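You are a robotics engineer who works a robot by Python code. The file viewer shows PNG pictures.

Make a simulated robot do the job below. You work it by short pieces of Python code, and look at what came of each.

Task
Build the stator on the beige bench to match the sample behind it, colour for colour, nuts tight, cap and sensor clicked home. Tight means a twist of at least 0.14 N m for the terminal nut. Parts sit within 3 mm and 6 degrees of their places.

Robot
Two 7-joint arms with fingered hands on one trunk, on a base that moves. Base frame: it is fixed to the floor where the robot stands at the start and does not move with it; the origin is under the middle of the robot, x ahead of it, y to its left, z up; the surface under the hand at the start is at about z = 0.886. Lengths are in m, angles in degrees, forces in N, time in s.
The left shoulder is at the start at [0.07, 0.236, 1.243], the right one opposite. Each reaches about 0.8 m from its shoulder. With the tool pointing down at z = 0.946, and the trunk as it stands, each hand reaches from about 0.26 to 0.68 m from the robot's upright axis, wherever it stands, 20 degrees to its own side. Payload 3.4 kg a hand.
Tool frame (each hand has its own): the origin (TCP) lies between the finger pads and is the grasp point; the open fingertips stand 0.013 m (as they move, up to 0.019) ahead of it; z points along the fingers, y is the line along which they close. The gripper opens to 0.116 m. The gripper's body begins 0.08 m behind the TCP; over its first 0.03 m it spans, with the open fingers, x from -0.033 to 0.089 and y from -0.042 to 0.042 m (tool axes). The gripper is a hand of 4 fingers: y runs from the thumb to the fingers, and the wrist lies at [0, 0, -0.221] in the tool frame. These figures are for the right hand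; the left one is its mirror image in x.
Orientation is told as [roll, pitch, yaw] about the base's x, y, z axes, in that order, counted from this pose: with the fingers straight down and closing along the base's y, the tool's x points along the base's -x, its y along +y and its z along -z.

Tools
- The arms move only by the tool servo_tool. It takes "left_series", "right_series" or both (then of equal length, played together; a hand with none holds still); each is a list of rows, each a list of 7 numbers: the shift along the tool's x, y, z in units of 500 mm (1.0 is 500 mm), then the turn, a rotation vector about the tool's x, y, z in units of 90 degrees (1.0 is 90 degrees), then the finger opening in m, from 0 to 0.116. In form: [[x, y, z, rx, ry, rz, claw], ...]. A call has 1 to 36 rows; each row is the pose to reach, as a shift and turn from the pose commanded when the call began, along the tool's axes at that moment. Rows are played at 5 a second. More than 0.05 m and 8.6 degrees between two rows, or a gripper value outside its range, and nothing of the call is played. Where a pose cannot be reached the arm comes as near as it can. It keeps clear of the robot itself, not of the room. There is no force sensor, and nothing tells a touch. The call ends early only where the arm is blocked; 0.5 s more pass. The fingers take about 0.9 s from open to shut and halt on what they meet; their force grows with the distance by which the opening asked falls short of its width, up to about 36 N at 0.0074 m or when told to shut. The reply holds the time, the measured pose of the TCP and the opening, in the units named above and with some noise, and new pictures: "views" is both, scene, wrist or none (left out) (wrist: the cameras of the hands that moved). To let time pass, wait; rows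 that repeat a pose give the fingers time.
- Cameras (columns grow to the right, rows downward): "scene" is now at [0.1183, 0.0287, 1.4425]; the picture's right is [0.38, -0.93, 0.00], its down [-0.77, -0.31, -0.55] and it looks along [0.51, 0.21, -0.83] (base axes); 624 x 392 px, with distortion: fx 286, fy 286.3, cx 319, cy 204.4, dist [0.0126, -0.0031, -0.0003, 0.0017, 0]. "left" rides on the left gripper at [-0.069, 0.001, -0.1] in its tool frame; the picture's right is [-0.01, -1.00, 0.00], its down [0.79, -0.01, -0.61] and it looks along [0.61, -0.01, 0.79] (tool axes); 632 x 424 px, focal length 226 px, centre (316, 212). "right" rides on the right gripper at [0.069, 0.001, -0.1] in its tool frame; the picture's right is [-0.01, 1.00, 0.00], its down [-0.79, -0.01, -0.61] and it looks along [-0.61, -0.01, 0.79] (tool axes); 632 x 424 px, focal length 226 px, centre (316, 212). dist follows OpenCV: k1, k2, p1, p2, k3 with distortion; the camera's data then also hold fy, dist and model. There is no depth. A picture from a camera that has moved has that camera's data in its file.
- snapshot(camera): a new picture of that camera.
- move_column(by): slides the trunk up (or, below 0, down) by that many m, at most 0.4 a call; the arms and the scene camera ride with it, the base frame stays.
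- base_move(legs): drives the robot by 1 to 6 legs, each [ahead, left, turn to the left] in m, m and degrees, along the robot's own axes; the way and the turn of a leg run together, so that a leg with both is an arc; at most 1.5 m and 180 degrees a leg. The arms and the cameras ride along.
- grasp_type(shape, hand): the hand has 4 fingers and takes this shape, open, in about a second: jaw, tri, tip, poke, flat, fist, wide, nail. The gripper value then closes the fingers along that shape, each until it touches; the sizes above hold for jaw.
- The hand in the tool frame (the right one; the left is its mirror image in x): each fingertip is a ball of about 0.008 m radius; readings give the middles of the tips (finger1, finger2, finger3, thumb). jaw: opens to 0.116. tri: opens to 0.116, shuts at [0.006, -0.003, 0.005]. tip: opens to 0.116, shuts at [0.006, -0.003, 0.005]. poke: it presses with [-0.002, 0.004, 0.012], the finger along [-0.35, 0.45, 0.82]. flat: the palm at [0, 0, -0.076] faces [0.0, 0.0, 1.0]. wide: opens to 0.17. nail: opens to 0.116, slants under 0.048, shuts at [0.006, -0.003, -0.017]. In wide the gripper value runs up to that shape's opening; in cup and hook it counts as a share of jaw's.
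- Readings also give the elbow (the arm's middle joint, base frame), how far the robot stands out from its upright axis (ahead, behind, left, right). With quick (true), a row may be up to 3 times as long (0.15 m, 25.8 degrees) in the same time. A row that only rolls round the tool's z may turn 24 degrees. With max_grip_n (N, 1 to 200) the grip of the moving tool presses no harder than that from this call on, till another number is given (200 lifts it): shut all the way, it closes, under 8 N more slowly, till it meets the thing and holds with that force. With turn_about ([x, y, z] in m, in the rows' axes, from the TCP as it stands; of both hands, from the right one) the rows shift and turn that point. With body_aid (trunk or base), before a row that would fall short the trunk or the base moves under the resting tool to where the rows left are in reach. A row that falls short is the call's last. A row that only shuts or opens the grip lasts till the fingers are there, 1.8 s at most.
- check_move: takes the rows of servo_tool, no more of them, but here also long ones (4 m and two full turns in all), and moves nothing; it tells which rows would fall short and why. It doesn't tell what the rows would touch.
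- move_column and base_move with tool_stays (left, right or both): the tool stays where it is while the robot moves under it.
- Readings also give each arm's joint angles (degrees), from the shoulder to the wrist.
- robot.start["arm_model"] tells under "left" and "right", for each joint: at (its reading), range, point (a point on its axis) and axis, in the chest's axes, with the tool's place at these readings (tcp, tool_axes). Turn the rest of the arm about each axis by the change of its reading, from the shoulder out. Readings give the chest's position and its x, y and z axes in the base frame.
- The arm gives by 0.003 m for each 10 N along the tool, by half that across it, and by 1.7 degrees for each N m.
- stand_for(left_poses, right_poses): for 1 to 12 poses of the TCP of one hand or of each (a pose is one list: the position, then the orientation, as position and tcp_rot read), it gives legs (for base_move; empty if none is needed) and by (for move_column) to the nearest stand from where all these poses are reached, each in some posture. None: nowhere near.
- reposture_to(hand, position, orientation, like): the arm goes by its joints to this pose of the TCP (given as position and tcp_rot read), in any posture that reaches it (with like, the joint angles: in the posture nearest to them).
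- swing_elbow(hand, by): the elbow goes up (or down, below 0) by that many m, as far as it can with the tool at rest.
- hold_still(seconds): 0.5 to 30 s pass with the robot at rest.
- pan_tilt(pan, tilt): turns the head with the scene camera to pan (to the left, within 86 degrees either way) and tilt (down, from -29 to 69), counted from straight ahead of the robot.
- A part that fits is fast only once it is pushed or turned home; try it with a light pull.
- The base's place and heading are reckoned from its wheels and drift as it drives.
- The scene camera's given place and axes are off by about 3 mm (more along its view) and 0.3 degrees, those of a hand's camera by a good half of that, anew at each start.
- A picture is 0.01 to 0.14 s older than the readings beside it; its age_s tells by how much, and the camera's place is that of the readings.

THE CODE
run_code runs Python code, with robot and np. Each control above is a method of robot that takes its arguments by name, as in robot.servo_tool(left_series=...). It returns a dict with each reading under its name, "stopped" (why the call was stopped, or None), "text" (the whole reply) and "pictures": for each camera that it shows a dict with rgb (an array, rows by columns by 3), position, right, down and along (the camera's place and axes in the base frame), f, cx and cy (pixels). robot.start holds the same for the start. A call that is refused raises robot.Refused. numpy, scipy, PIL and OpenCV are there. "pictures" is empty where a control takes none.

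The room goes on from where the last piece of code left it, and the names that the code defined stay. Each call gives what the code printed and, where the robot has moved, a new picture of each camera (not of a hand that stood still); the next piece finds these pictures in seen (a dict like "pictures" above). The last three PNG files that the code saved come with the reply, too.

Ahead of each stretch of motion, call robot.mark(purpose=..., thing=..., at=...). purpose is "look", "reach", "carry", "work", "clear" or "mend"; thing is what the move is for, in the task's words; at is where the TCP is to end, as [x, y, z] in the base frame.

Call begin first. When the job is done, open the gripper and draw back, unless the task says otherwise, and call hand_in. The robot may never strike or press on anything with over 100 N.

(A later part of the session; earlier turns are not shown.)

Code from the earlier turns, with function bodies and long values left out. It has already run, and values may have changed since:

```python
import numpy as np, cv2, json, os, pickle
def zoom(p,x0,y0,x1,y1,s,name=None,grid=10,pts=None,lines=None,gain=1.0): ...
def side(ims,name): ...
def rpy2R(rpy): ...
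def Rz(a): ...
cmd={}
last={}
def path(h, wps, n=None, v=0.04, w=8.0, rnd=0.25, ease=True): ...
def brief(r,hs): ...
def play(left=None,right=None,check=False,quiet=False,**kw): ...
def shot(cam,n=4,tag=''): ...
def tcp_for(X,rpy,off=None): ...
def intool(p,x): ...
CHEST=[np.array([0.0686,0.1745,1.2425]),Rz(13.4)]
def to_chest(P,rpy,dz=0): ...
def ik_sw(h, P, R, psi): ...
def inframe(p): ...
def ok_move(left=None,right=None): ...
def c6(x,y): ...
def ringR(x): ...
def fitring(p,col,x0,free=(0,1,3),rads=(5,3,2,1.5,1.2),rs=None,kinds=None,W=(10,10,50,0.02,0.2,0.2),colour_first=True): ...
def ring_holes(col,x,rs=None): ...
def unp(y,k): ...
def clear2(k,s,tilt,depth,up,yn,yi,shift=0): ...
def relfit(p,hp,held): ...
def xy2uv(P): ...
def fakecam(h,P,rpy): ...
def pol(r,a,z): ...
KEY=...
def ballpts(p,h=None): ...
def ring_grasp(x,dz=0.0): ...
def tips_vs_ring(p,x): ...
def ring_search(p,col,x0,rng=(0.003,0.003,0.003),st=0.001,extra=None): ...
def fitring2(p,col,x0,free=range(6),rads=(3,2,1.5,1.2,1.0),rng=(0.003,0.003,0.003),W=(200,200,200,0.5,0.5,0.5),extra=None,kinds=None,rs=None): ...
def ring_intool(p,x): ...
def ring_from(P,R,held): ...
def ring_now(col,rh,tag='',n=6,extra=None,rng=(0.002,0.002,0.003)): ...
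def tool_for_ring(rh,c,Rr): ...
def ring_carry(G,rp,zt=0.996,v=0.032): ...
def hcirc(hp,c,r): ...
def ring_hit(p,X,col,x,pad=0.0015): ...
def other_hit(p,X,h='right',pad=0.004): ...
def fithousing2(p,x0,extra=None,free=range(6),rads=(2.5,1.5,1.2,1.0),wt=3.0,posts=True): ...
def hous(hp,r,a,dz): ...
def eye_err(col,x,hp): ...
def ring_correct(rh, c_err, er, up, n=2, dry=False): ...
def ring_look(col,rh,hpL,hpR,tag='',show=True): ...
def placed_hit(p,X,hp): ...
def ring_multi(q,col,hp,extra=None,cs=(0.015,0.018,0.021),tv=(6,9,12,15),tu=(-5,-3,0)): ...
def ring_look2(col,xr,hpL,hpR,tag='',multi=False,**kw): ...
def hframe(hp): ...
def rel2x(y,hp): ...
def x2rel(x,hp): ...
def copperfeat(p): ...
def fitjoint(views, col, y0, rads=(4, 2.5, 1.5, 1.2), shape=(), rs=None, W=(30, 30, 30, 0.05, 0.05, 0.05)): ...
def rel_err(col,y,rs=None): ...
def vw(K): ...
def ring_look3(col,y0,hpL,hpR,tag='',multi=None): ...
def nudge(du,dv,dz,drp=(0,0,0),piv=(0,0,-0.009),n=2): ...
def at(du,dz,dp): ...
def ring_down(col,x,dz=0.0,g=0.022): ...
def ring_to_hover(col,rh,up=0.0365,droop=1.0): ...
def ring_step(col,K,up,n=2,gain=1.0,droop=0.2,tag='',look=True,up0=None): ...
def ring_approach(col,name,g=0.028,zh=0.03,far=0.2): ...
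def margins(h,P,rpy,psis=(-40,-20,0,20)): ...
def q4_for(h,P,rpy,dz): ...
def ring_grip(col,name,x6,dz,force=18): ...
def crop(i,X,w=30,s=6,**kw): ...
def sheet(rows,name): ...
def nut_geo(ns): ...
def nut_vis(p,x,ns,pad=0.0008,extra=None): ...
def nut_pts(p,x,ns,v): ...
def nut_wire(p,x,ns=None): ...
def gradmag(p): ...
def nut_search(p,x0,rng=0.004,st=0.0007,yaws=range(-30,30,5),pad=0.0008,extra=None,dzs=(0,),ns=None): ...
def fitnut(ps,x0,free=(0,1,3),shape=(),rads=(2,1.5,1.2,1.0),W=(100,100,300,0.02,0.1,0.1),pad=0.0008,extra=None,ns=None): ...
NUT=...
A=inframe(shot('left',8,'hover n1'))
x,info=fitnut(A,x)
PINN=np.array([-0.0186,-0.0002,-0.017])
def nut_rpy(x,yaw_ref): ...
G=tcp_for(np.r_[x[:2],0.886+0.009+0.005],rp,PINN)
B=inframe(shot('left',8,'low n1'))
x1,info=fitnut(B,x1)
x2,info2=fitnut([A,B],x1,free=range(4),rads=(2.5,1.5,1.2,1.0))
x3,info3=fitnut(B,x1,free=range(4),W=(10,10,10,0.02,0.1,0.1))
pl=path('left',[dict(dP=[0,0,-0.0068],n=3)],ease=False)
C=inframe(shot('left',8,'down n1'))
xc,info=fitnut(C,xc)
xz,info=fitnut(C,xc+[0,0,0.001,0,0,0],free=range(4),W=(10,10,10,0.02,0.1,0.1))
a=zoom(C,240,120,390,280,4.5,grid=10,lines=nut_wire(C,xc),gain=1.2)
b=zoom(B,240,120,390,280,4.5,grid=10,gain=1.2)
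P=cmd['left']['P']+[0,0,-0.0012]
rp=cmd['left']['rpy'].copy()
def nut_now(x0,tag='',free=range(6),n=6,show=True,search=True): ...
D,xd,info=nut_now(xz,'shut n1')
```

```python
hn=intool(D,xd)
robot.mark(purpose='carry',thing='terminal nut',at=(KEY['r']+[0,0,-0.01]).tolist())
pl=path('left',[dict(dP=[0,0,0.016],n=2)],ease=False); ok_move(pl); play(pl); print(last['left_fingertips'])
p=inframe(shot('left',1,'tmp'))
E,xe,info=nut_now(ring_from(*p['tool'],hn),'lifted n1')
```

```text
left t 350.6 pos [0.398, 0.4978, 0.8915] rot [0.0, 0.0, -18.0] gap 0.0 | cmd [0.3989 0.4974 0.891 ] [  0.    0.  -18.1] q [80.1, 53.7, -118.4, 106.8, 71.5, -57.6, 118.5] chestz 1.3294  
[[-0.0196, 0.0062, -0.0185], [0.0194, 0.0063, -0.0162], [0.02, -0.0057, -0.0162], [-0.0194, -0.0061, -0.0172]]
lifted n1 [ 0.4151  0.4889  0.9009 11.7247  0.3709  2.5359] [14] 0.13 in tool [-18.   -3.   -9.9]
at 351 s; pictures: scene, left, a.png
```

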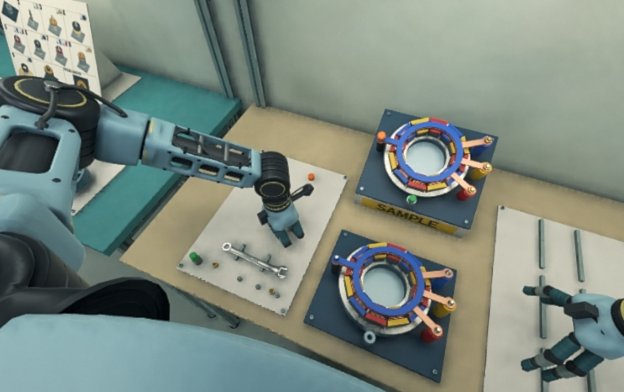

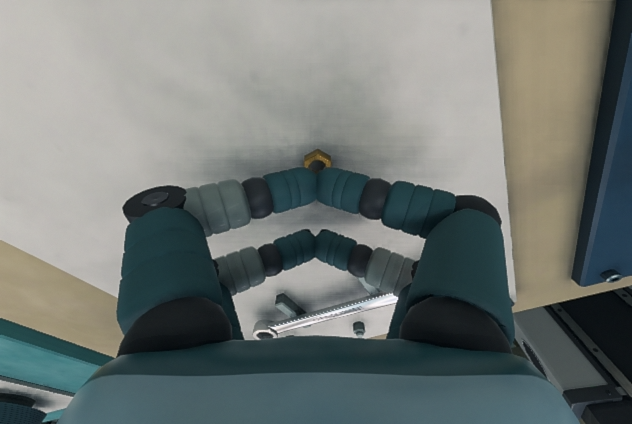

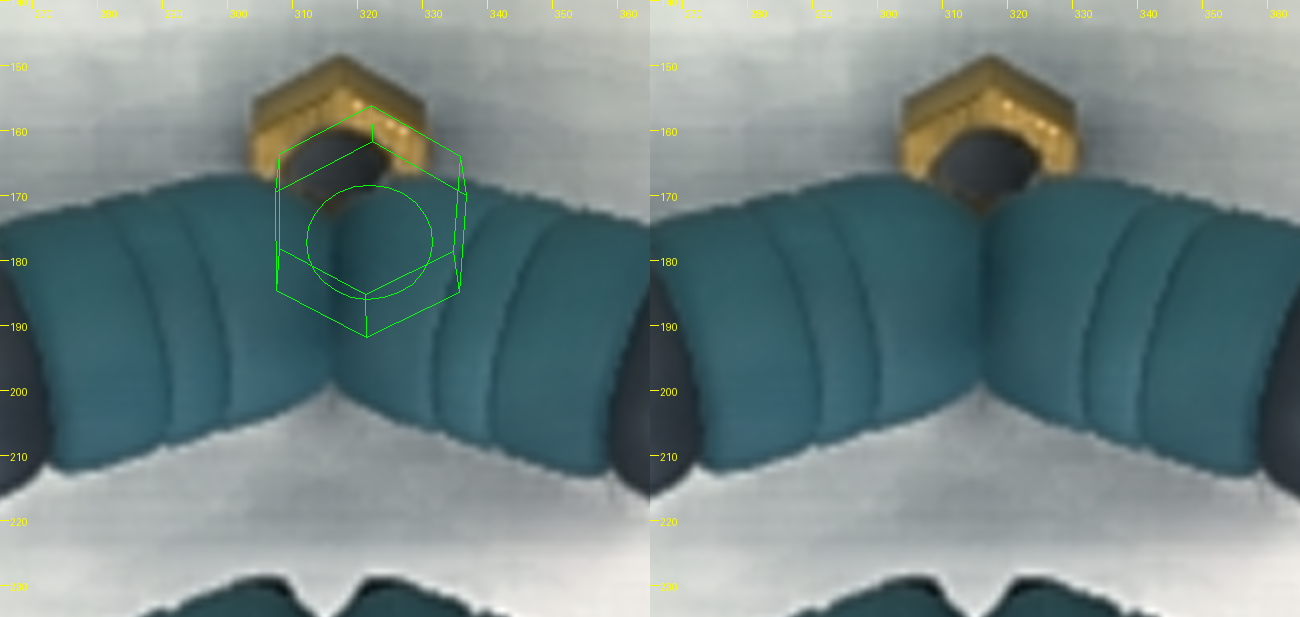

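```python
x=nut_search(E,np.r_[0.4164,0.4916,0.8912,11.5,0,0],rng=0.003,st=0.0005,yaws=(-6,-3,0,3,6),pad=0.0005); x,info=fitnut(E,x,pad=0.0005); print(np.round(x,4),info['n'],round(info['med'],2))
rp=cmd['left']['rpy'].copy(); G=tcp_for(np.r_[x[:2],0.8912-0.0065+0.003],rp,PINN); print(G)
robot.mark(purpose='mend',thing='terminal nut',at=G.tolist())
pl=path('left',[dict(dP=[0,0,-0.002],g=0.023,n=2),dict(P=G+[0,0,0.006],n=2),dict(P=G,n=2)],ease=False); ok_move(pl); play(pl); print(last['left_fingertips'])
F1,xf,info=nut_now(x+[0,0,0.003,0,0,0],'pressed n1',free=range(4))
a=zoom(F1,240,120,390,280,4.5,grid=10,gain=1.2); b=zoom(C,240,120,390,280,4.5,grid=10,gain=1.2); side([a,b],'b.png')
```

```text
[ 0.4156  0.491   0.8912 11.9213  0.      0.    ] [43] 0.1
[0.398  0.4969 0.8707]
left t 352.5 pos [0.3989, 0.4977, 0.8757] rot [0.1, -0.1, -18.1] gap 0.024 | cmd [0.398  0.4969 0.8707] [  0.    0.  -18.1] q [77.9, 52.2, -118.4, 104.3, 70.5, -55.8, 118.6] chestz 1.3279  
[[-0.0188, 0.0198, -0.0177], [0.0193, 0.0192, -0.0178], [0.0192, -0.0196, -0.0174], [-0.0199, -0.0184, -0.0182]]
pressed n1 [ 0.4184  0.4905  0.8949 14.4623  0.      0.    ] [36] 0.26 in tool [-21.4   0.2 -24.2]
at 352 s; pictures: scene, left, a.png, b.png
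```

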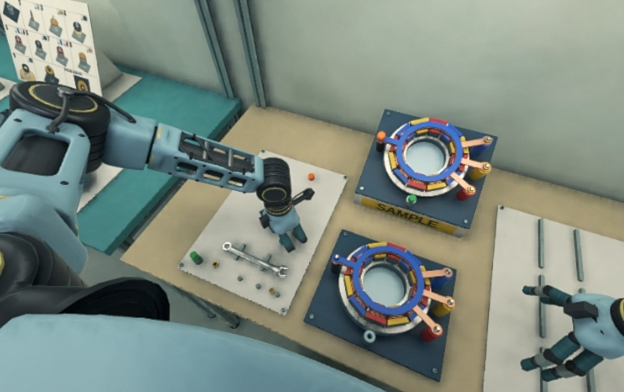

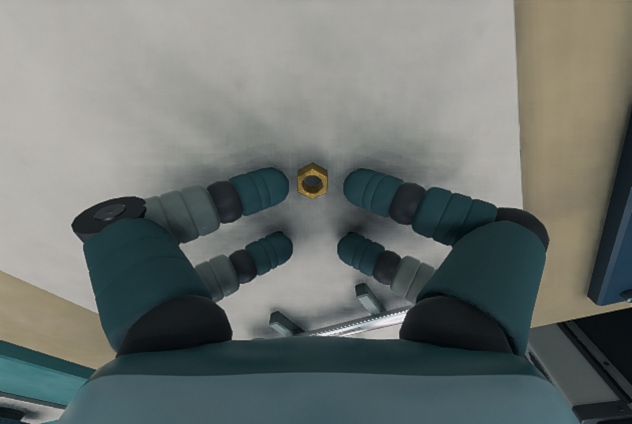

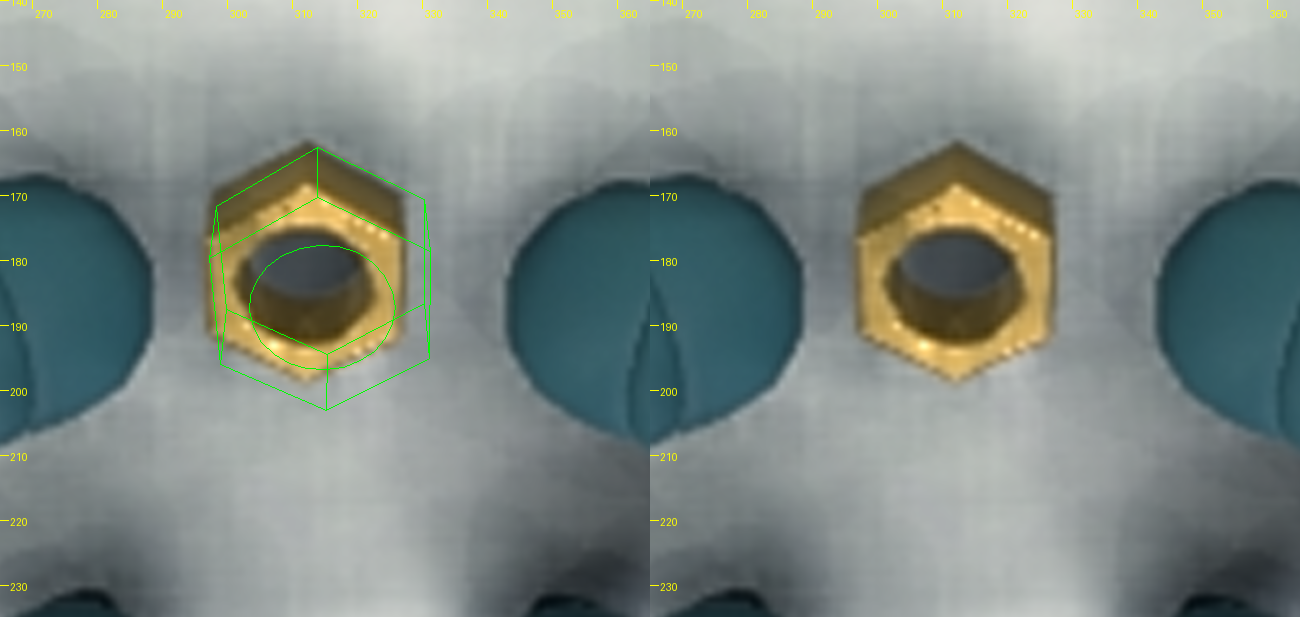

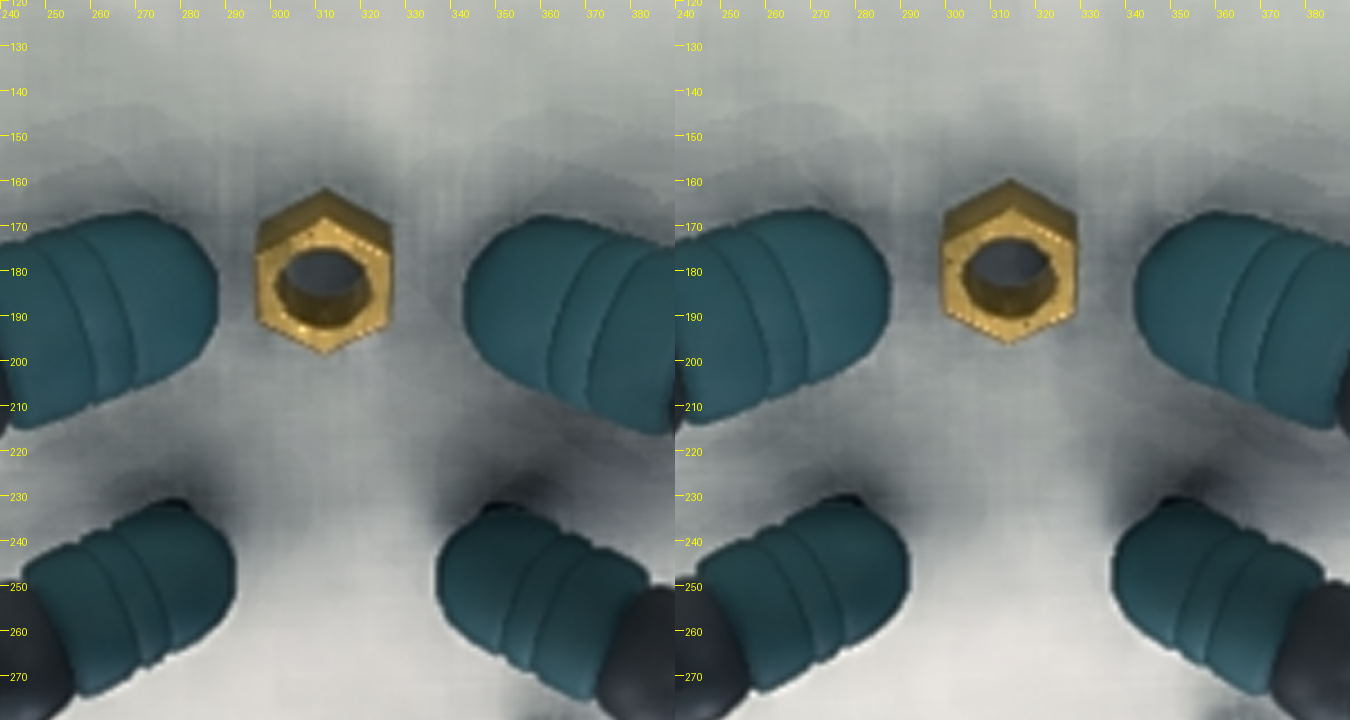

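```python
xf=nut_search(F1,x+[0,0,0.004,0,0,0],rng=0.003,st=0.0005,yaws=(-3,0,3),dzs=(-0.004,-0.003,-0.002,-0.001,0)); xf,info=fitnut(F1,xf,free=range(4),W=(10,10,10,0.02,0.1,0.1)); print(np.round(intool(F1,xf)[0]*1000,1),info['n'],round(info['med'],2))
def nut_tool(p,h0,dzs=(-0.001,0,0.001),rng=0.0025,yaws=(-6,-3,0,3,6),free=range(4),pad=0.0):
    x0=ring_from(*p['tool'],h0); x=nut_search(p,x0,rng=rng,st=0.0005,yaws=yaws,pad=pad,dzs=dzs); x,info=fitnut(p,x,free=free,W=(20,20,20,0.02,0.08,0.08),pad=pad); return intool(p,x),x,info
hf=intool(F1,xf)
P=cmd['left']['P']+[0,0,-0.002]+rpy2R(cmd['left']['rpy'])@[0,0.0008,0]; rp=cmd['left']['rpy'].copy()
play([(P,rp,0.023),(P,rp,0.0),(P,rp,0.0),(P,rp,0.0)],max_grip_n=5); print(last['left_fingertips'])
F2=inframe(shot('left',6,'shut n1 b')); h2,x2,info=nut_tool(F2,hf); print(np.round(h2[0]*1000,1),info['n'],round(info['med'],2))
side([zoom(F2,265,140,365,255,6,grid=10,lines=nut_wire(F2,x2),gain=1.4),zoom(F2,265,140,365,255,6,grid=10,gain=1.4)],'a.png')
```

```text
[-18.5   1.3 -17. ] [80] 0.21
left t 354.0 pos [0.3996, 0.4965, 0.8758] rot [0.1, 0.0, -18.1] gap 0.0083 | cmd [0.3982 0.4977 0.8687] [  0.    0.  -18.1] q [77.7, 52.0, -118.3, 104.0, 70.5, -55.8, 118.6] chestz 1.3289  
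[[-0.0192, 0.0134, -0.0189], [0.0197, 0.0055, -0.0189], [0.019, -0.0066, -0.0191], [-0.018, -0.0126, -0.0181]]
[-16.7   0.2 -16.7] [59] 0.16
at 354 s; pictures: scene, left, a.png
```

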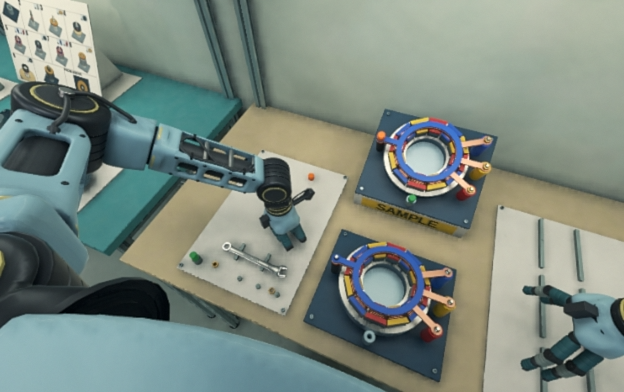

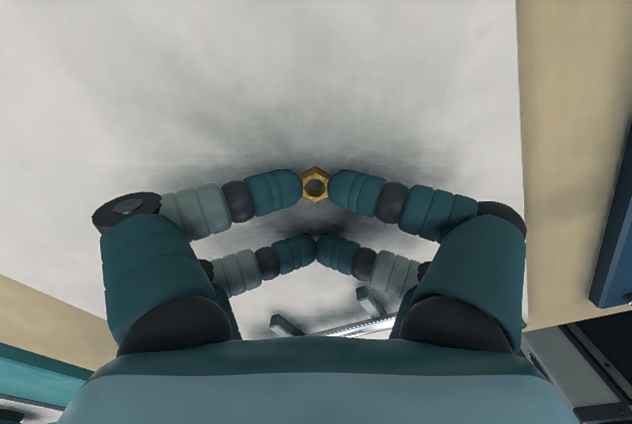

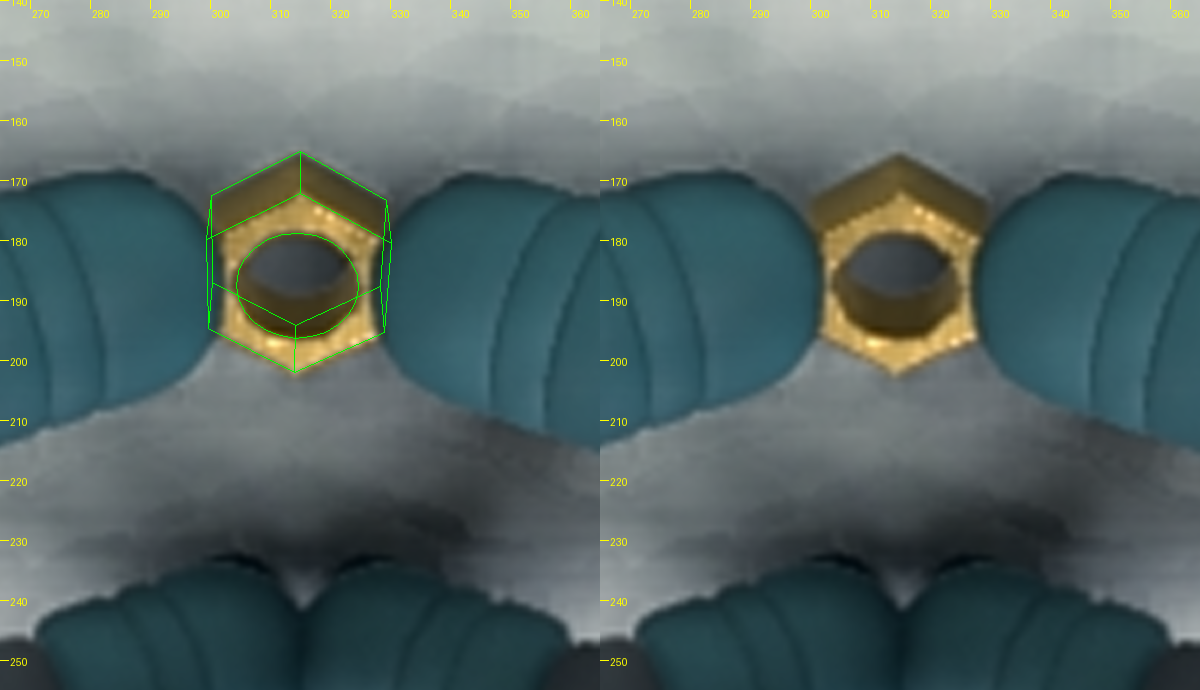

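```python
robot.mark(purpose='carry',thing='terminal nut',at=(KEY['r']+[0,0,-0.01]).tolist())
pl=path('left',[dict(dP=[0,0,0.016],n=2)],ease=False); play(pl); print(last['left_fingertips'])
F3=inframe(shot('left',1,'lifted n1 b')); h3,x3,info=nut_tool(F3,h2,dzs=(-0.002,-0.001,0,0.001)); print(np.round(h3[0]*1000,1),info['n'],round(info['med'],2))
side([zoom(F3,265,140,365,255,6,grid=10,lines=nut_wire(F3,x3),gain=1.4),zoom(F3,265,140,365,255,6,grid=10,gain=1.4)],'a.png')
```

```text
left t 355.1 pos [0.3976, 0.4978, 0.8846] rot [-0.1, 0.0, -18.0] gap 0.0016 | cmd [0.3982 0.4977 0.8847] [  0.    0.  -18.1] q [78.7, 53.4, -117.8, 106.0, 70.8, -57.3, 118.5] chestz 1.3278  
[[-0.0194, 0.0092, -0.0187], [0.0189, 0.0055, -0.0173], [0.0183, -0.0058, -0.0163], [-0.0181, -0.0093, -0.0174]]
[-20.5  -1.4 -15.7] [18] 0.2
at 355 s; pictures: scene, left, a.png
```

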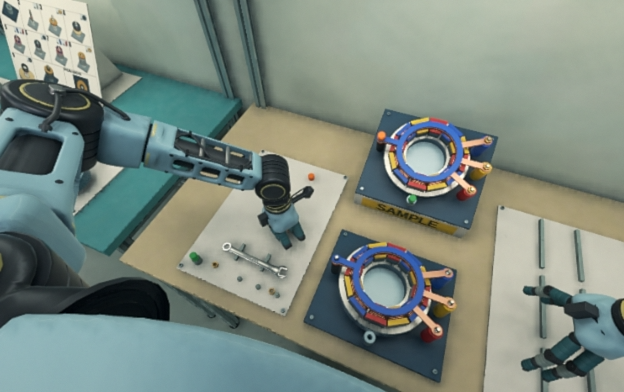

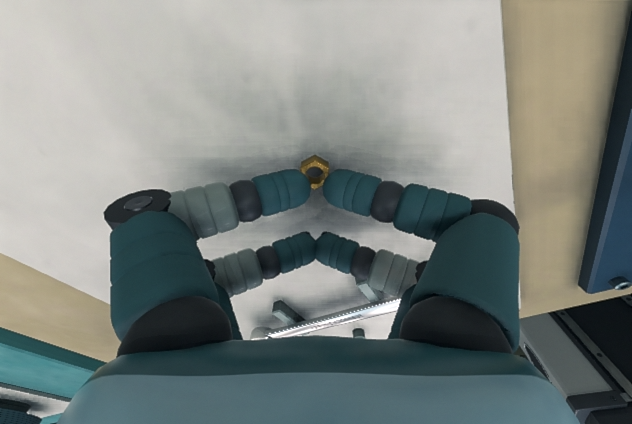

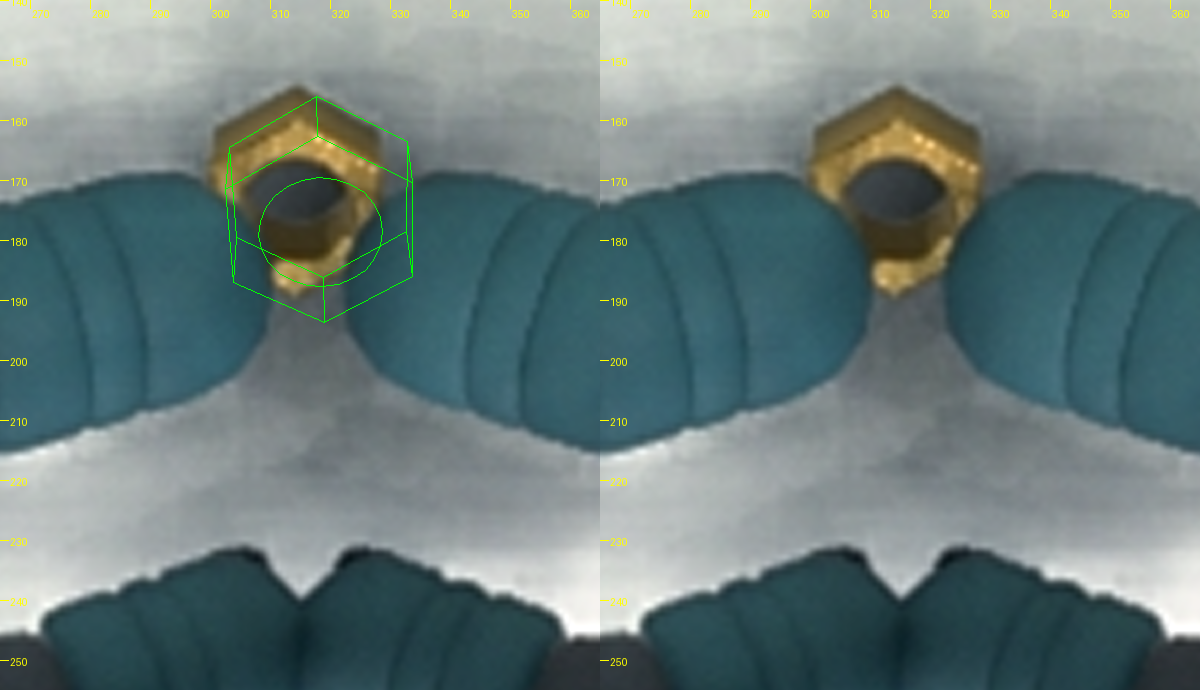

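```python
r=robot.hold_still(seconds=0.5); last.update(r); brief(r,['left']); print(last['left_fingertips'])
F4=inframe(shot('left',6,'lifted n1 c')); h4,x4,info=nut_tool(F4,(np.array([-0.0183,0.0002,-0.008]),h2[1]),dzs=(-0.002,-0.001,0,0.001,0.002)); print(np.round(h4[0]*1000,1),np.round(x4,4),info['n'],round(info['med'],2))
side([zoom(F4,265,140,365,255,6,grid=10,lines=nut_wire(F4,x4),gain=1.4),zoom(F4,265,140,365,255,6,grid=10,gain=1.4)],'a.png')
sc=shot('scene',8,'scene nut'); zoom(sc,255,200,320,255,14,'b.png',grid=10)
```

```text
left t 355.6 pos [0.3968, 0.4983, 0.8851] rot [-0.1, 0.0, -18.0] gap 0.0 | cmd [0.3982 0.4977 0.8847] [  0.    0.  -18.1] q [78.8, 53.5, -117.8, 106.1, 70.8, -57.3, 118.6] chestz 1.3279  
[[-0.0194, 0.0066, -0.0177], [0.0196, 0.0065, -0.0161], [0.0188, -0.0059, -0.0157], [-0.0192, -0.0063, -0.018]]
[-17.7   0.   -7. ] [ 0.415   0.4923  0.8917 11.6958 -0.      0.    ] [31] 0.07
at 356 s; pictures: scene, a.png, b.png
```

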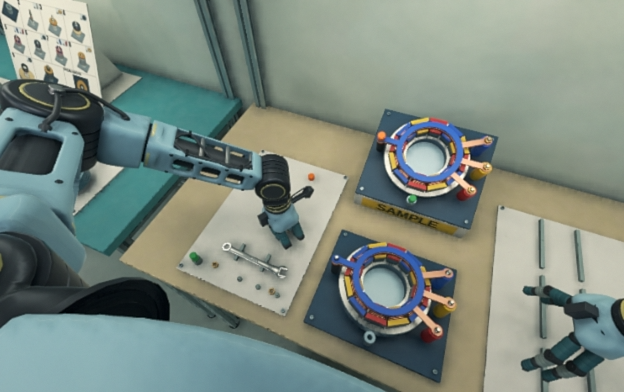

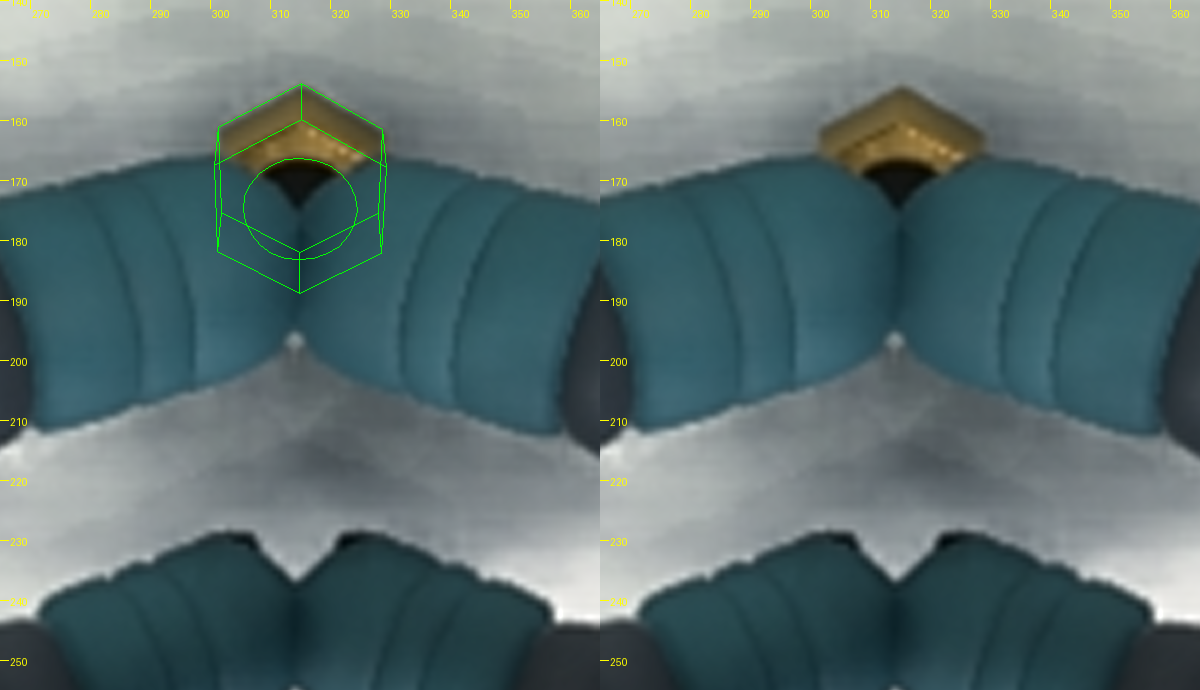

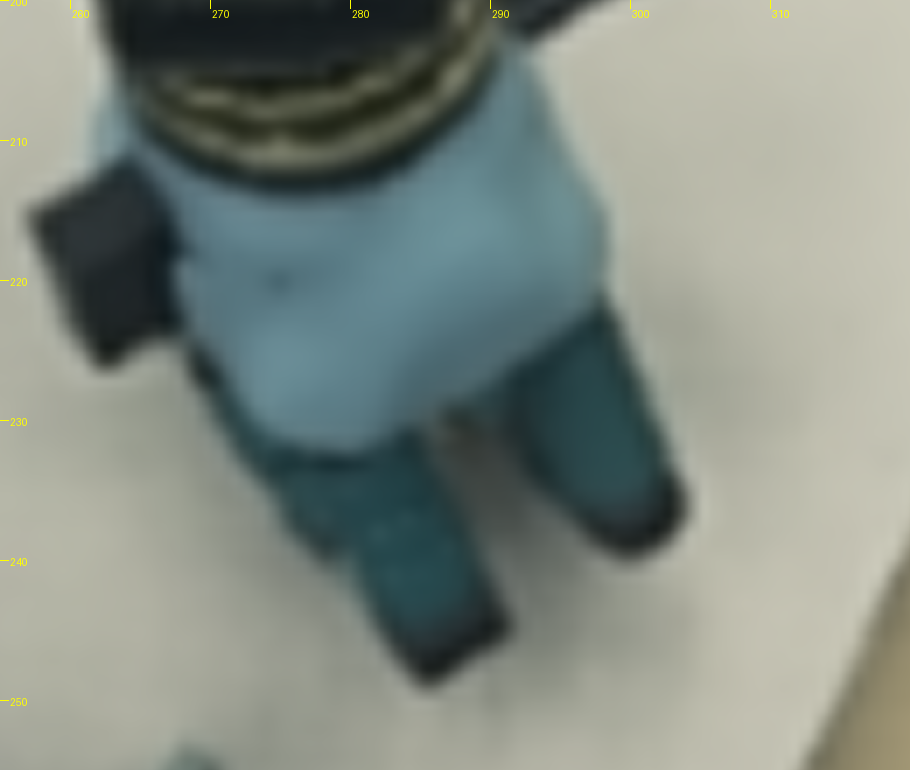

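```python
CHEST[0]=np.array(last['chest position']); NUT['n1']=np.array([0.415,0.4923,0.8917,11.7,0,0])
PINF=np.array([0.019,0.0,0.005])
def side_pose(X,head,pitch=-70): rp=np.array([0,pitch,head],float); return tcp_for(X,rp,PINF),rp
def marg2(h,P,rpy,psis=(-40,-20,0,20,40)):
    out=[]
    for psi in psis:
        s=[a for a in ik_sw(h,*to_chest(P,rpy),psi) if (a[0][5]>0)==(h=='right')]
        if s: a=max(s,key=lambda a:a[1]); out.append((psi,np.round(a[0]).astype(int).tolist(),round(a[1]),round(float((CHEST[1]@a[2]+CHEST[0])[2]),2)))
    return out
for nm,heads in (('n1',(-78.3,-18.3)),('n2',(-51.4,)),('n3',(-91,-31,29))):
    for hd in heads:
        G,rp=side_pose(np.r_[NUT[nm][:2],0.892],hd); print(nm,hd); [print('    ',m) for m in marg2('left',G,rp,(-20,0,20,40))]
for c in 'ryb':
    for hd in (-78,-50):
        G,rp=side_pose(KEY[c]+[0,0,0.005],hd); print(c,hd); [print('    ',m) for m in marg2('left',G,rp,(-20,0,20))]
```

```text
n1 -78.3
     (-20, [17, 44, -33, 61, 124, -82, -25], 33, 1.14)
     (0, [28, 51, -59, 61, 143, -76, -32], 21, 1.17)
     (20, [45, 54, -89, 61, 163, -71, -41], 1, 1.2)
     (40, [62, 52, -120, 61, -176, -70, -51], -12, 1.23)
n1 -18.3
     (-20, [-32, 43, -11, 106, 149, -11, -32], 15, 1.14)
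     (0, [-23, 59, -29, 106, -129, -15, -102], 35, 1.18)
     (20, [5, 70, -66, 106, -100, -29, -119], 38, 1.21)
     (40, [54, 69, -123, 106, -86, -44, -121], 24, 1.24)
n2 -51.4
     (-20, [-48, 24, 13, 108, 109, -63, -20], 18, 1.14)
     (0, [-51, 41, 4, 108, 126, -49, -29], 15, 1.18)
     (20, [-50, 58, -8, 108, 151, -39, -45], 13, 1.21)
     (40, [-36, 74, -32, 108, -176, -35, -70], -12, 1.24)
n3 -91
     (-20, [-9, 46, 0, 63, 107, -110, -39], 5, 1.14)
     (0, [-6, 57, -19, 63, 123, -101, -43], 14, 1.17)
     (20, [6, 66, -46, 63, 139, -94, -50], 21, 1.2)
     (40, [34, 70, -88, 63, 157, -88, -58], 7, 1.23)
n3 -31
     (-20, [-46, 16, 35, 96, 115, -72, -20], 20, 1.13)
     (0, [-55, 30, 25, 96, 132, -60, -29], 11, 1.17)
     (20, [-62, 44, 17, 96, 154, -52, -42], 4, 1.21)
     (40, [-67, 59, 8, 96, 180, -49, -60], -16, 1.25)
n3 29
     (-20, [-58, -22, 24, 118, 127, -22, -35], 1, 1.17)
     (0, [-64, -5, 14, 118, -176, -15, -83], -12, 1.18)
     (20, [-67, 12, 5, 118, -123, -24, -127], -1, 1.2)
     (40, [-67, 30, -4, 118, -101, -39, -138], -1, 1.21)
r -78
     (-20, [47, 32, -97, 108, 96, -9, 37], 36, 1.16)
     (0, [65, 27, -117, 108, -101, -7, -114], 30, 1.21)
     (20, [80, 18, -133, 108, -85, -22, -117], 14, 1.26)
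r -50
     (-20, [53, 25, -115, 117, -38, -42, -179], -7, 1.16)
     (0, [69, 16, -130, 117, -38, -52, -162], 10, 1.21)
     (20, [81, 3, -141, 117, -35, -62, -146], 6, 1.27)
y -78
     (-20, [48, 27, -91, 96, 116, -17, 19], 48, 1.16)
     (0, [65, 24, -111, 96, -171, -9, -40], -7, 1.21)
     (20, [79, 16, -128, 96, -111, -19, -88], 19, 1.26)
y -50
     (-20, [51, 25, -105, 109, -30, -31, 174], -2, 1.16)
     (0, [68, 18, -122, 109, -36, -40, -163], 9, 1.21)
     (20, [81, 7, -135, 109, -36, -49, -145], 12, 1.27)
b -78
     (-20, [49, 25, -85, 86, 127, -26, 9], 37, 1.16)
     (0, [65, 23, -105, 86, 168, -19, -20], -4, 1.21)
     (20, [78, 17, -124, 86, -142, -22, -56], 22, 1.26)
b -50
     (-20, [49, 27, -96, 103, -20, -20, 164], 8, 1.16)
     (0, [66, 23, -115, 103, -37, -28, -163], 9, 1.21)
     (20, [81, 14, -131, 103, -42, -37, -142], 16, 1.27)
at 356 s; pictures: none, as the robot has not moved
```

```python
G,rp=side_pose(np.r_[NUT['n1'][:2],0.8917+0.02],-78.3); print(G)
robot.mark(purpose='mend',thing='terminal nut',at=(G-[0,0,0.02]).tolist())
r0=cmd['left']['rpy'].copy(); P0=cmd['left']['P'].copy()
pl=path('left',[dict(P=P0+[0,0,0.02],n=1),dict(P=P0+[0.003,0,0.045],rpy=r0+(rp-r0)*0.15,v=0.02)],ease=False); ok_move(pl); play(pl,quiet=True)
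r=robot.grasp_type(shape='tip',hand='left'); last.update(r); cmd['left']['g']=0.116
pl=path('left',[dict(P=G+[0,0.004,0.018],rpy=r0+(rp-r0)*0.85,g=0.03),dict(P=G,rpy=rp,g=0.023)],w=7.5,v=0.012); print(len(pl)); ok_move(pl); play(pl); print(last['left_fingertips'])
A=inframe(shot('left',8,'side hover n1'))
x=nut_search(A,NUT['n1'],rng=0.005,yaws=(-6,-3,0,3,6)); x,info=fitnut(A,x); print(np.round(x,4),info['n'],round(info['med'],2))
xz,info=fitnut(A,x+[0,0,0.0005,0,0,0],free=range(4),W=(10,10,10,0.02,0.1,0.1)); print('by size',np.round(xz,4))
zoom(A,230,130,400,300,6,'a.png',grid=10,lines=nut_wire(A,x),pts=ballpts(A))
```

```text
[0.4154 0.4905 0.9313]
12
left t 360.8 pos [0.4153, 0.4922, 0.9312] rot [0.7, -69.9, -78.8] gap 0.0225 | cmd [0.4154 0.4905 0.9313] [  0.  -70.  -78.3] q [43.5, 57.8, -84.3, 66.5, 159.9, -69.9, -37.6] chestz 1.3318  
[[-0.0183, 0.0198, 0.0042], [0.0187, 0.0192, 0.0047], [0.019, -0.0189, 0.0054], [-0.0179, -0.0203, 0.0049]]
[ 0.4146  0.4922  0.8917 10.9318  0.      0.    ] [80] 0.2
by size [ 0.4145  0.4929  0.8931 11.6519  0.      0.    ]
at 361 s; pictures: scene, left, a.png
```

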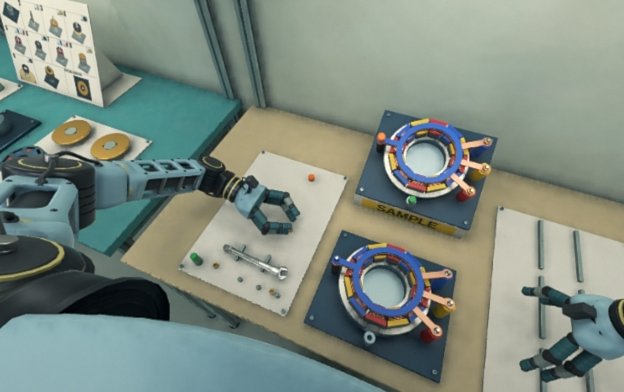

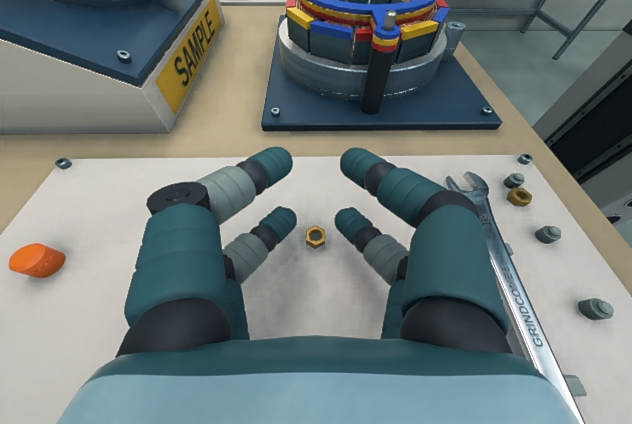

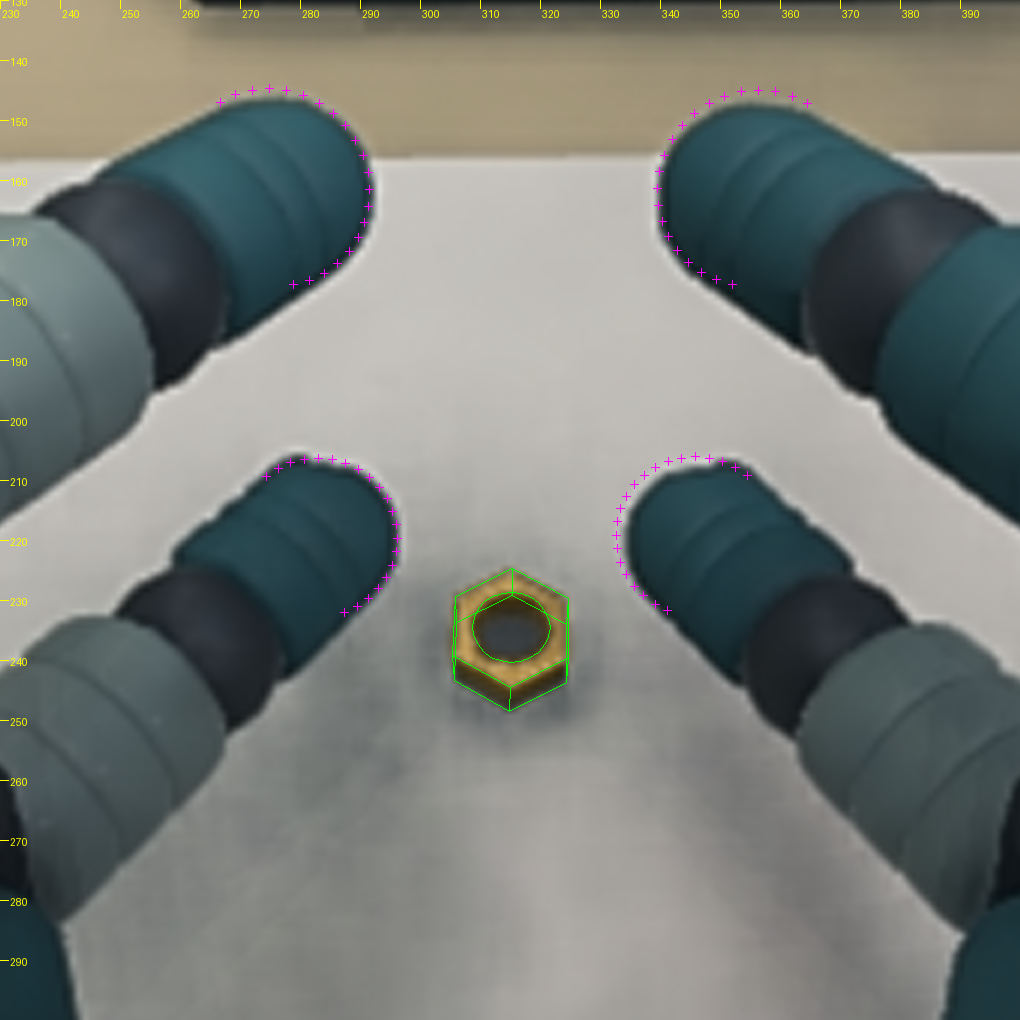

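```python
PINF=np.array([0.0192,-0.0003,0.005])
G,rp=side_pose(np.r_[x[:2],0.8917+0.001],-78.6)
pl=path('left',[dict(P=G,rpy=rp,g=0.019,v=0.007)]); ok_move(pl); play(pl); print(last['left_fingertips'])
B=inframe(shot('left',8,'side low n1'))
def nut_vs_pinch(p,x):
    P,R=p['tool']; c=P+R@PINF; hd=p['cmd']['left']['rpy'][2]; d=Rz(hd).T@(x[:3]-c); print('  nut top vs pinch (ahead,left,up)',np.round(d*1000,1),'flats %.1f'%((x[3]-hd-90+30)%60-30),'tilt',np.round(x[4:6],1)); return d
xb=nut_search(B,x,rng=0.003,st=0.0005,yaws=(-3,0,3),pad=0.0); xb,info=fitnut(B,xb,pad=0); print(np.round(xb,4),info['n'],round(info['med'],2)); nut_vs_pinch(B,xb)
xz,info=fitnut(B,xb+[0,0,0.0005,0,0,0],free=range(4),W=(10,10,10,0.02,0.1,0.1),pad=0); print('by size',np.round(xz,4)); nut_vs_pinch(B,xz)
x2,info=fitnut([A,B],xb+[0,0,0.0005,0,0,0],free=range(4),W=(10,10,10,0.02,0.1,0.1),pad=0); print('two views',np.round(x2,4),round(info['med'],2)); nut_vs_pinch(B,x2)
side([zoom(B,275,185,355,265,8,grid=10,lines=nut_wire(B,xb),gain=1.3),zoom(B,275,185,355,265,8,grid=10,gain=1.3)],'a.png')
```

```text
left t 362.3 pos [0.4161, 0.4909, 0.9134] rot [-0.1, -70.0, -78.6] gap 0.0186 | cmd [0.4153 0.4905 0.9125] [  0.  -70.  -78.6] q [37.9, 53.6, -76.5, 60.7, 154.9, -72.6, -37.3] chestz 1.3313  
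[[-0.0193, 0.0182, 0.0049], [0.019, 0.0167, 0.0049], [0.019, -0.0164, 0.0049], [-0.0179, -0.0184, 0.005]]
[ 0.4142  0.4924  0.8917 10.1893  0.      0.    ] [80] 0.2
  nut top vs pinch (ahead,left,up) [-0.2 -0.4 -1. ] flats -1.2 tilt [0. 0.]
by size [ 0.4142  0.4919  0.8907 10.1896  0.      0.    ]
  nut top vs pinch (ahead,left,up) [ 0.3 -0.4 -2. ] flats -1.2 tilt [0. 0.]
two views [ 0.4145  0.4912  0.8894 10.8135  0.      0.    ] 0.28
  nut top vs pinch (ahead,left,up) [ 1.  -0.3 -3.3] flats -0.6 tilt [0. 0.]
at 362 s; pictures: scene, left, a.png
```

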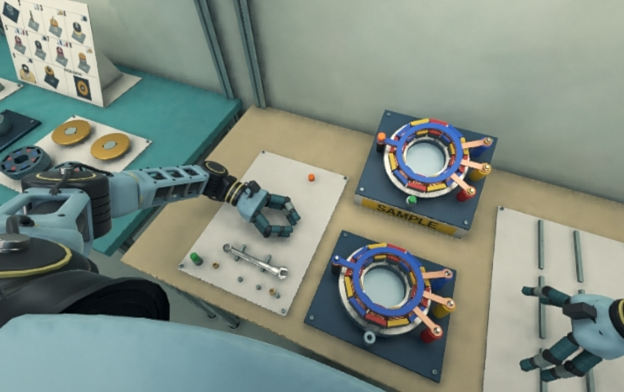

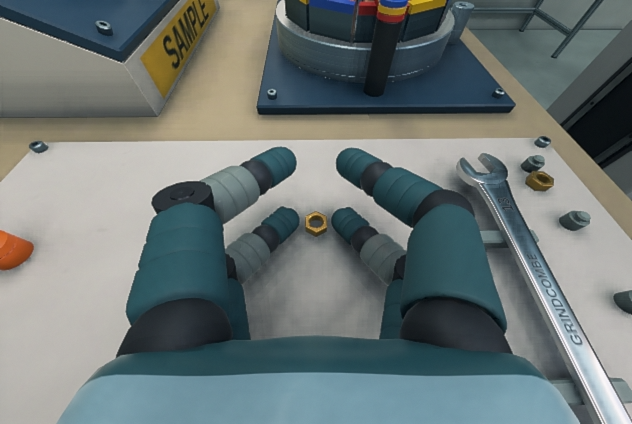

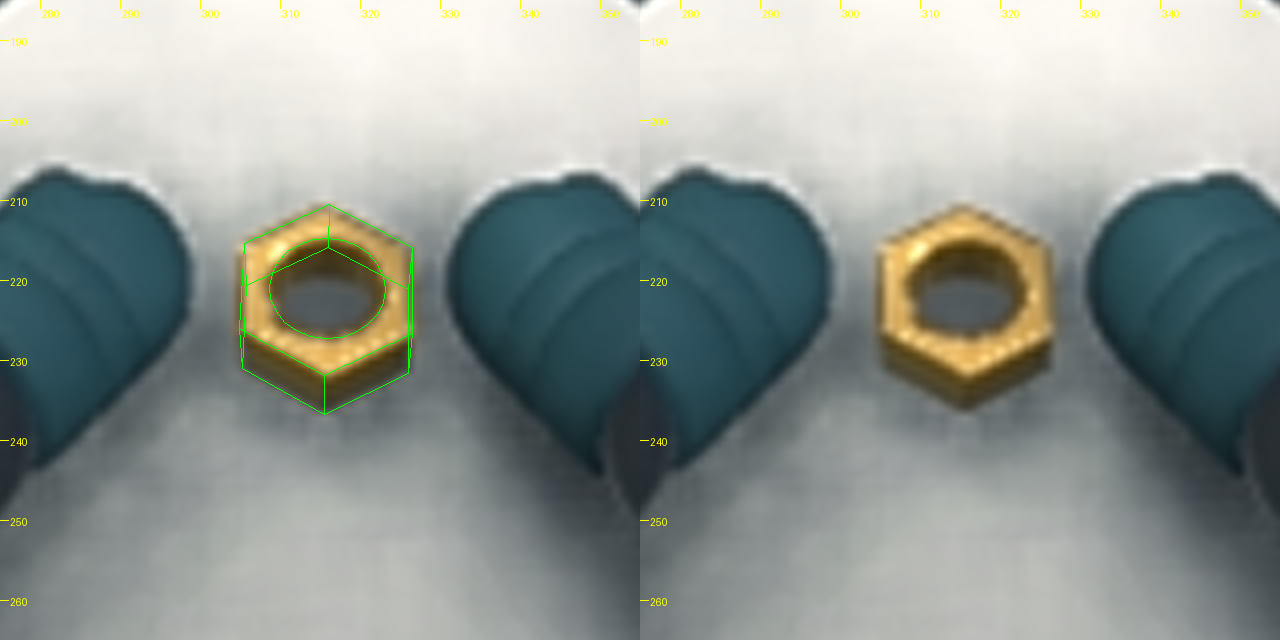

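```python
def imshift(p,q,box):
    x0,y0,x1,y1=box; g=[np.asarray(a['rgb'],np.float32).mean(2)[y0:y1,x0:x1] for a in (p,q)]; g=[(a-a.mean())/a.std() for a in g]
    M=np.eye(2,3,dtype=np.float32); cc,M=cv2.findTransformECC(g[0],g[1],M,cv2.MOTION_TRANSLATION,(3,100,1e-6),None,1); return np.round(M[:,2],2),round(cc,3)
pl=path('left',[dict(dP=[0,0,-0.004],n=2)],ease=False); play(pl); print(last['left_fingertips'])
C=inframe(shot('left',8,'side pressed n1'))
print('nut',imshift(B,C,(302,205,330,241)),'screw',imshift(B,C,(255,80,295,120)),'pin',imshift(B,C,(355,5,410,100)),'wrench',imshift(B,C,(450,145,560,200)),'tipL',imshift(B,C,(272,200,302,236)),'tipR',imshift(B,C,(329,200,358,236)))
side([zoom(B,275,185,355,265,8,grid=10,gain=1.3),zoom(C,275,185,355,265,8,grid=10,gain=1.3)],'a.png')
```

```text
left t 363.2 pos [0.4162, 0.4906, 0.913] rot [0.2, -70.3, -78.8] gap 0.019 | cmd [0.4153 0.4905 0.9085] [  0.  -70.  -78.6] q [35.5, 52.6, -72.3, 59.6, 152.3, -73.8, -36.4] chestz 1.3323  
[[-0.0193, 0.0182, 0.0049], [0.019, 0.0167, 0.0049], [0.019, -0.0164, 0.0049], [-0.0179, -0.0184, 0.005]]
nut (array([-0.  ,  0.35], dtype=float32), 0.984) screw (array([0.18, 0.38], dtype=float32), 0.985) pin (array([0.08, 0.37], dtype=float32), 0.978) wrench (array([0.75, 0.15], dtype=float32), 0.992) tipL (array([-0.1 ,  0.02], dtype=float32), 0.998) tipR (array([-0.19,  0.11], dtype=float32), 0.998)
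at 363 s; pictures: scene, a.png
```

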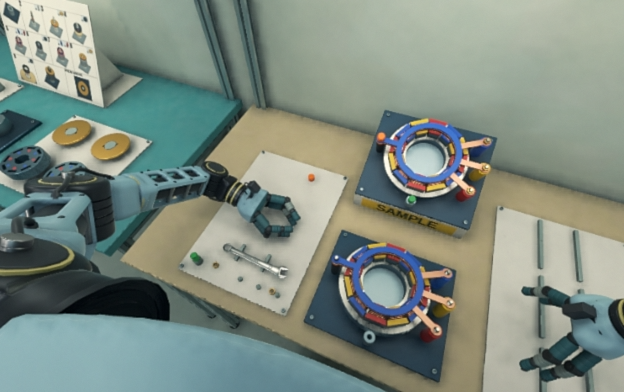

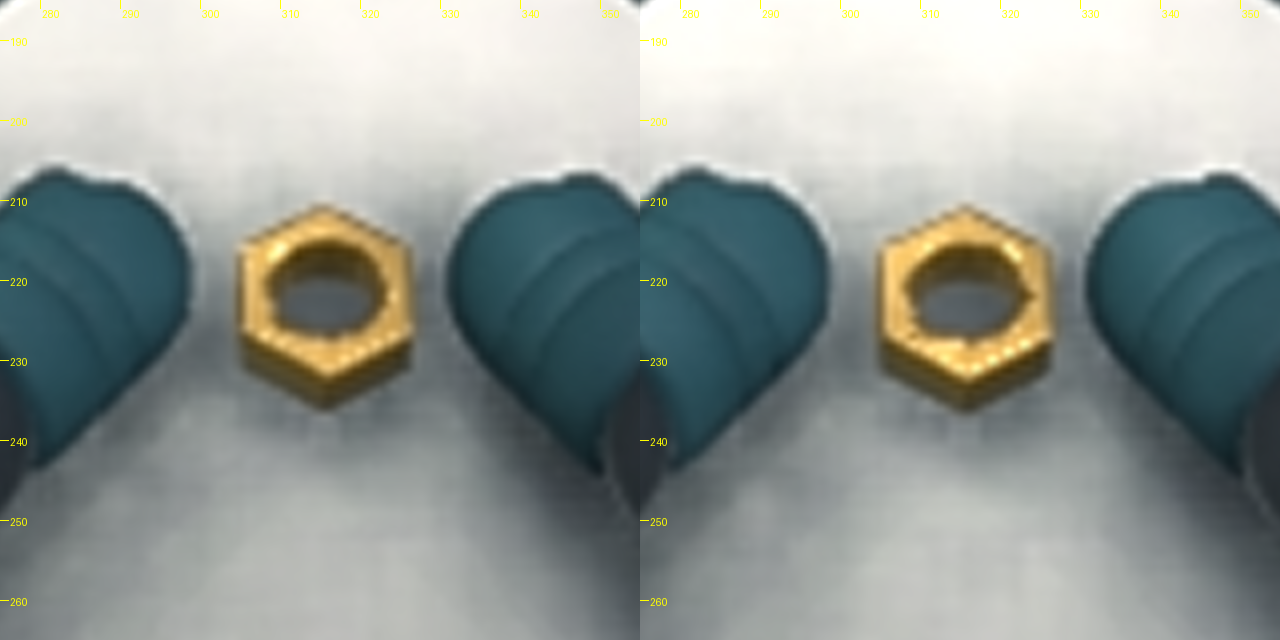

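```python
P=cmd['left']['P']+[0,0,0.0028]; rp=cmd['left']['rpy'].copy()
play([(P,rp,0.019),(P,rp,0.0),(P,rp,0.0),(P,rp,0.0)],max_grip_n=4); print(last['left_fingertips'])
D=inframe(shot('left',6,'side shut n1'))
xd=nut_search(D,xz+[0,0,-0.001,0,0,0],rng=0.002,st=0.0005,yaws=(-3,0,3),pad=0.0); xd,info=fitnut(D,xd,free=range(4),W=(20,20,20,0.02,0.1,0.1),pad=0); print(np.round(xd,4),info['n'],round(info['med'],2)); nut_vs_pinch(D,xd)
robot.mark(purpose='carry',thing='terminal nut',at=(KEY['r']+[0,0,0.02]).tolist())
play(path('left',[dict(dP=[0,0,0.009],n=3)],ease=False)); print(last['left_fingertips'])
E=inframe(shot('left',4,'side lifted n1'))
side([zoom(D,275,185,355,265,8,grid=10,gain=1.3),zoom(E,275,185,355,265,8,grid=10,gain=1.3)],'a.png')
```

```text
left t 364.8 pos [0.4158, 0.491, 0.9134] rot [-0.2, -70.1, -78.2] gap 0.0001 | cmd [0.4153 0.4905 0.9113] [  0.  -70.  -78.6] q [35.5, 52.9, -72.2, 60.2, 152.1, -73.5, -36.0] chestz 1.3302  
[[-0.0191, 0.0064, 0.0039], [0.0193, 0.0097, 0.0047], [0.0183, -0.0148, 0.0059], [-0.0185, -0.0058, 0.0042]]
[ 0.4126  0.4924  0.8914 12.9121  0.      0.    ] [54] 0.15
  nut top vs pinch (ahead,left,up) [-0.5 -1.9 -0.1] flats 1.5 tilt [0. 0.]
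left t 365.9 pos [0.4159, 0.4909, 0.9203] rot [-0.1, -70.0, -78.7] gap 0.0001 | cmd [0.4153 0.4905 0.9203] [  0.  -70.  -78.6] q [30.8, 53.5, -63.4, 62.9, 146.6, -74.0, -32.6] chestz 1.3317  
[[-0.0191, 0.0064, 0.0039], [0.019, 0.0034, 0.0029], [0.0191, -0.0062, 0.0032], [-0.0185, -0.0058, 0.0042]]
at 366 s; pictures: scene, left, a.png
```

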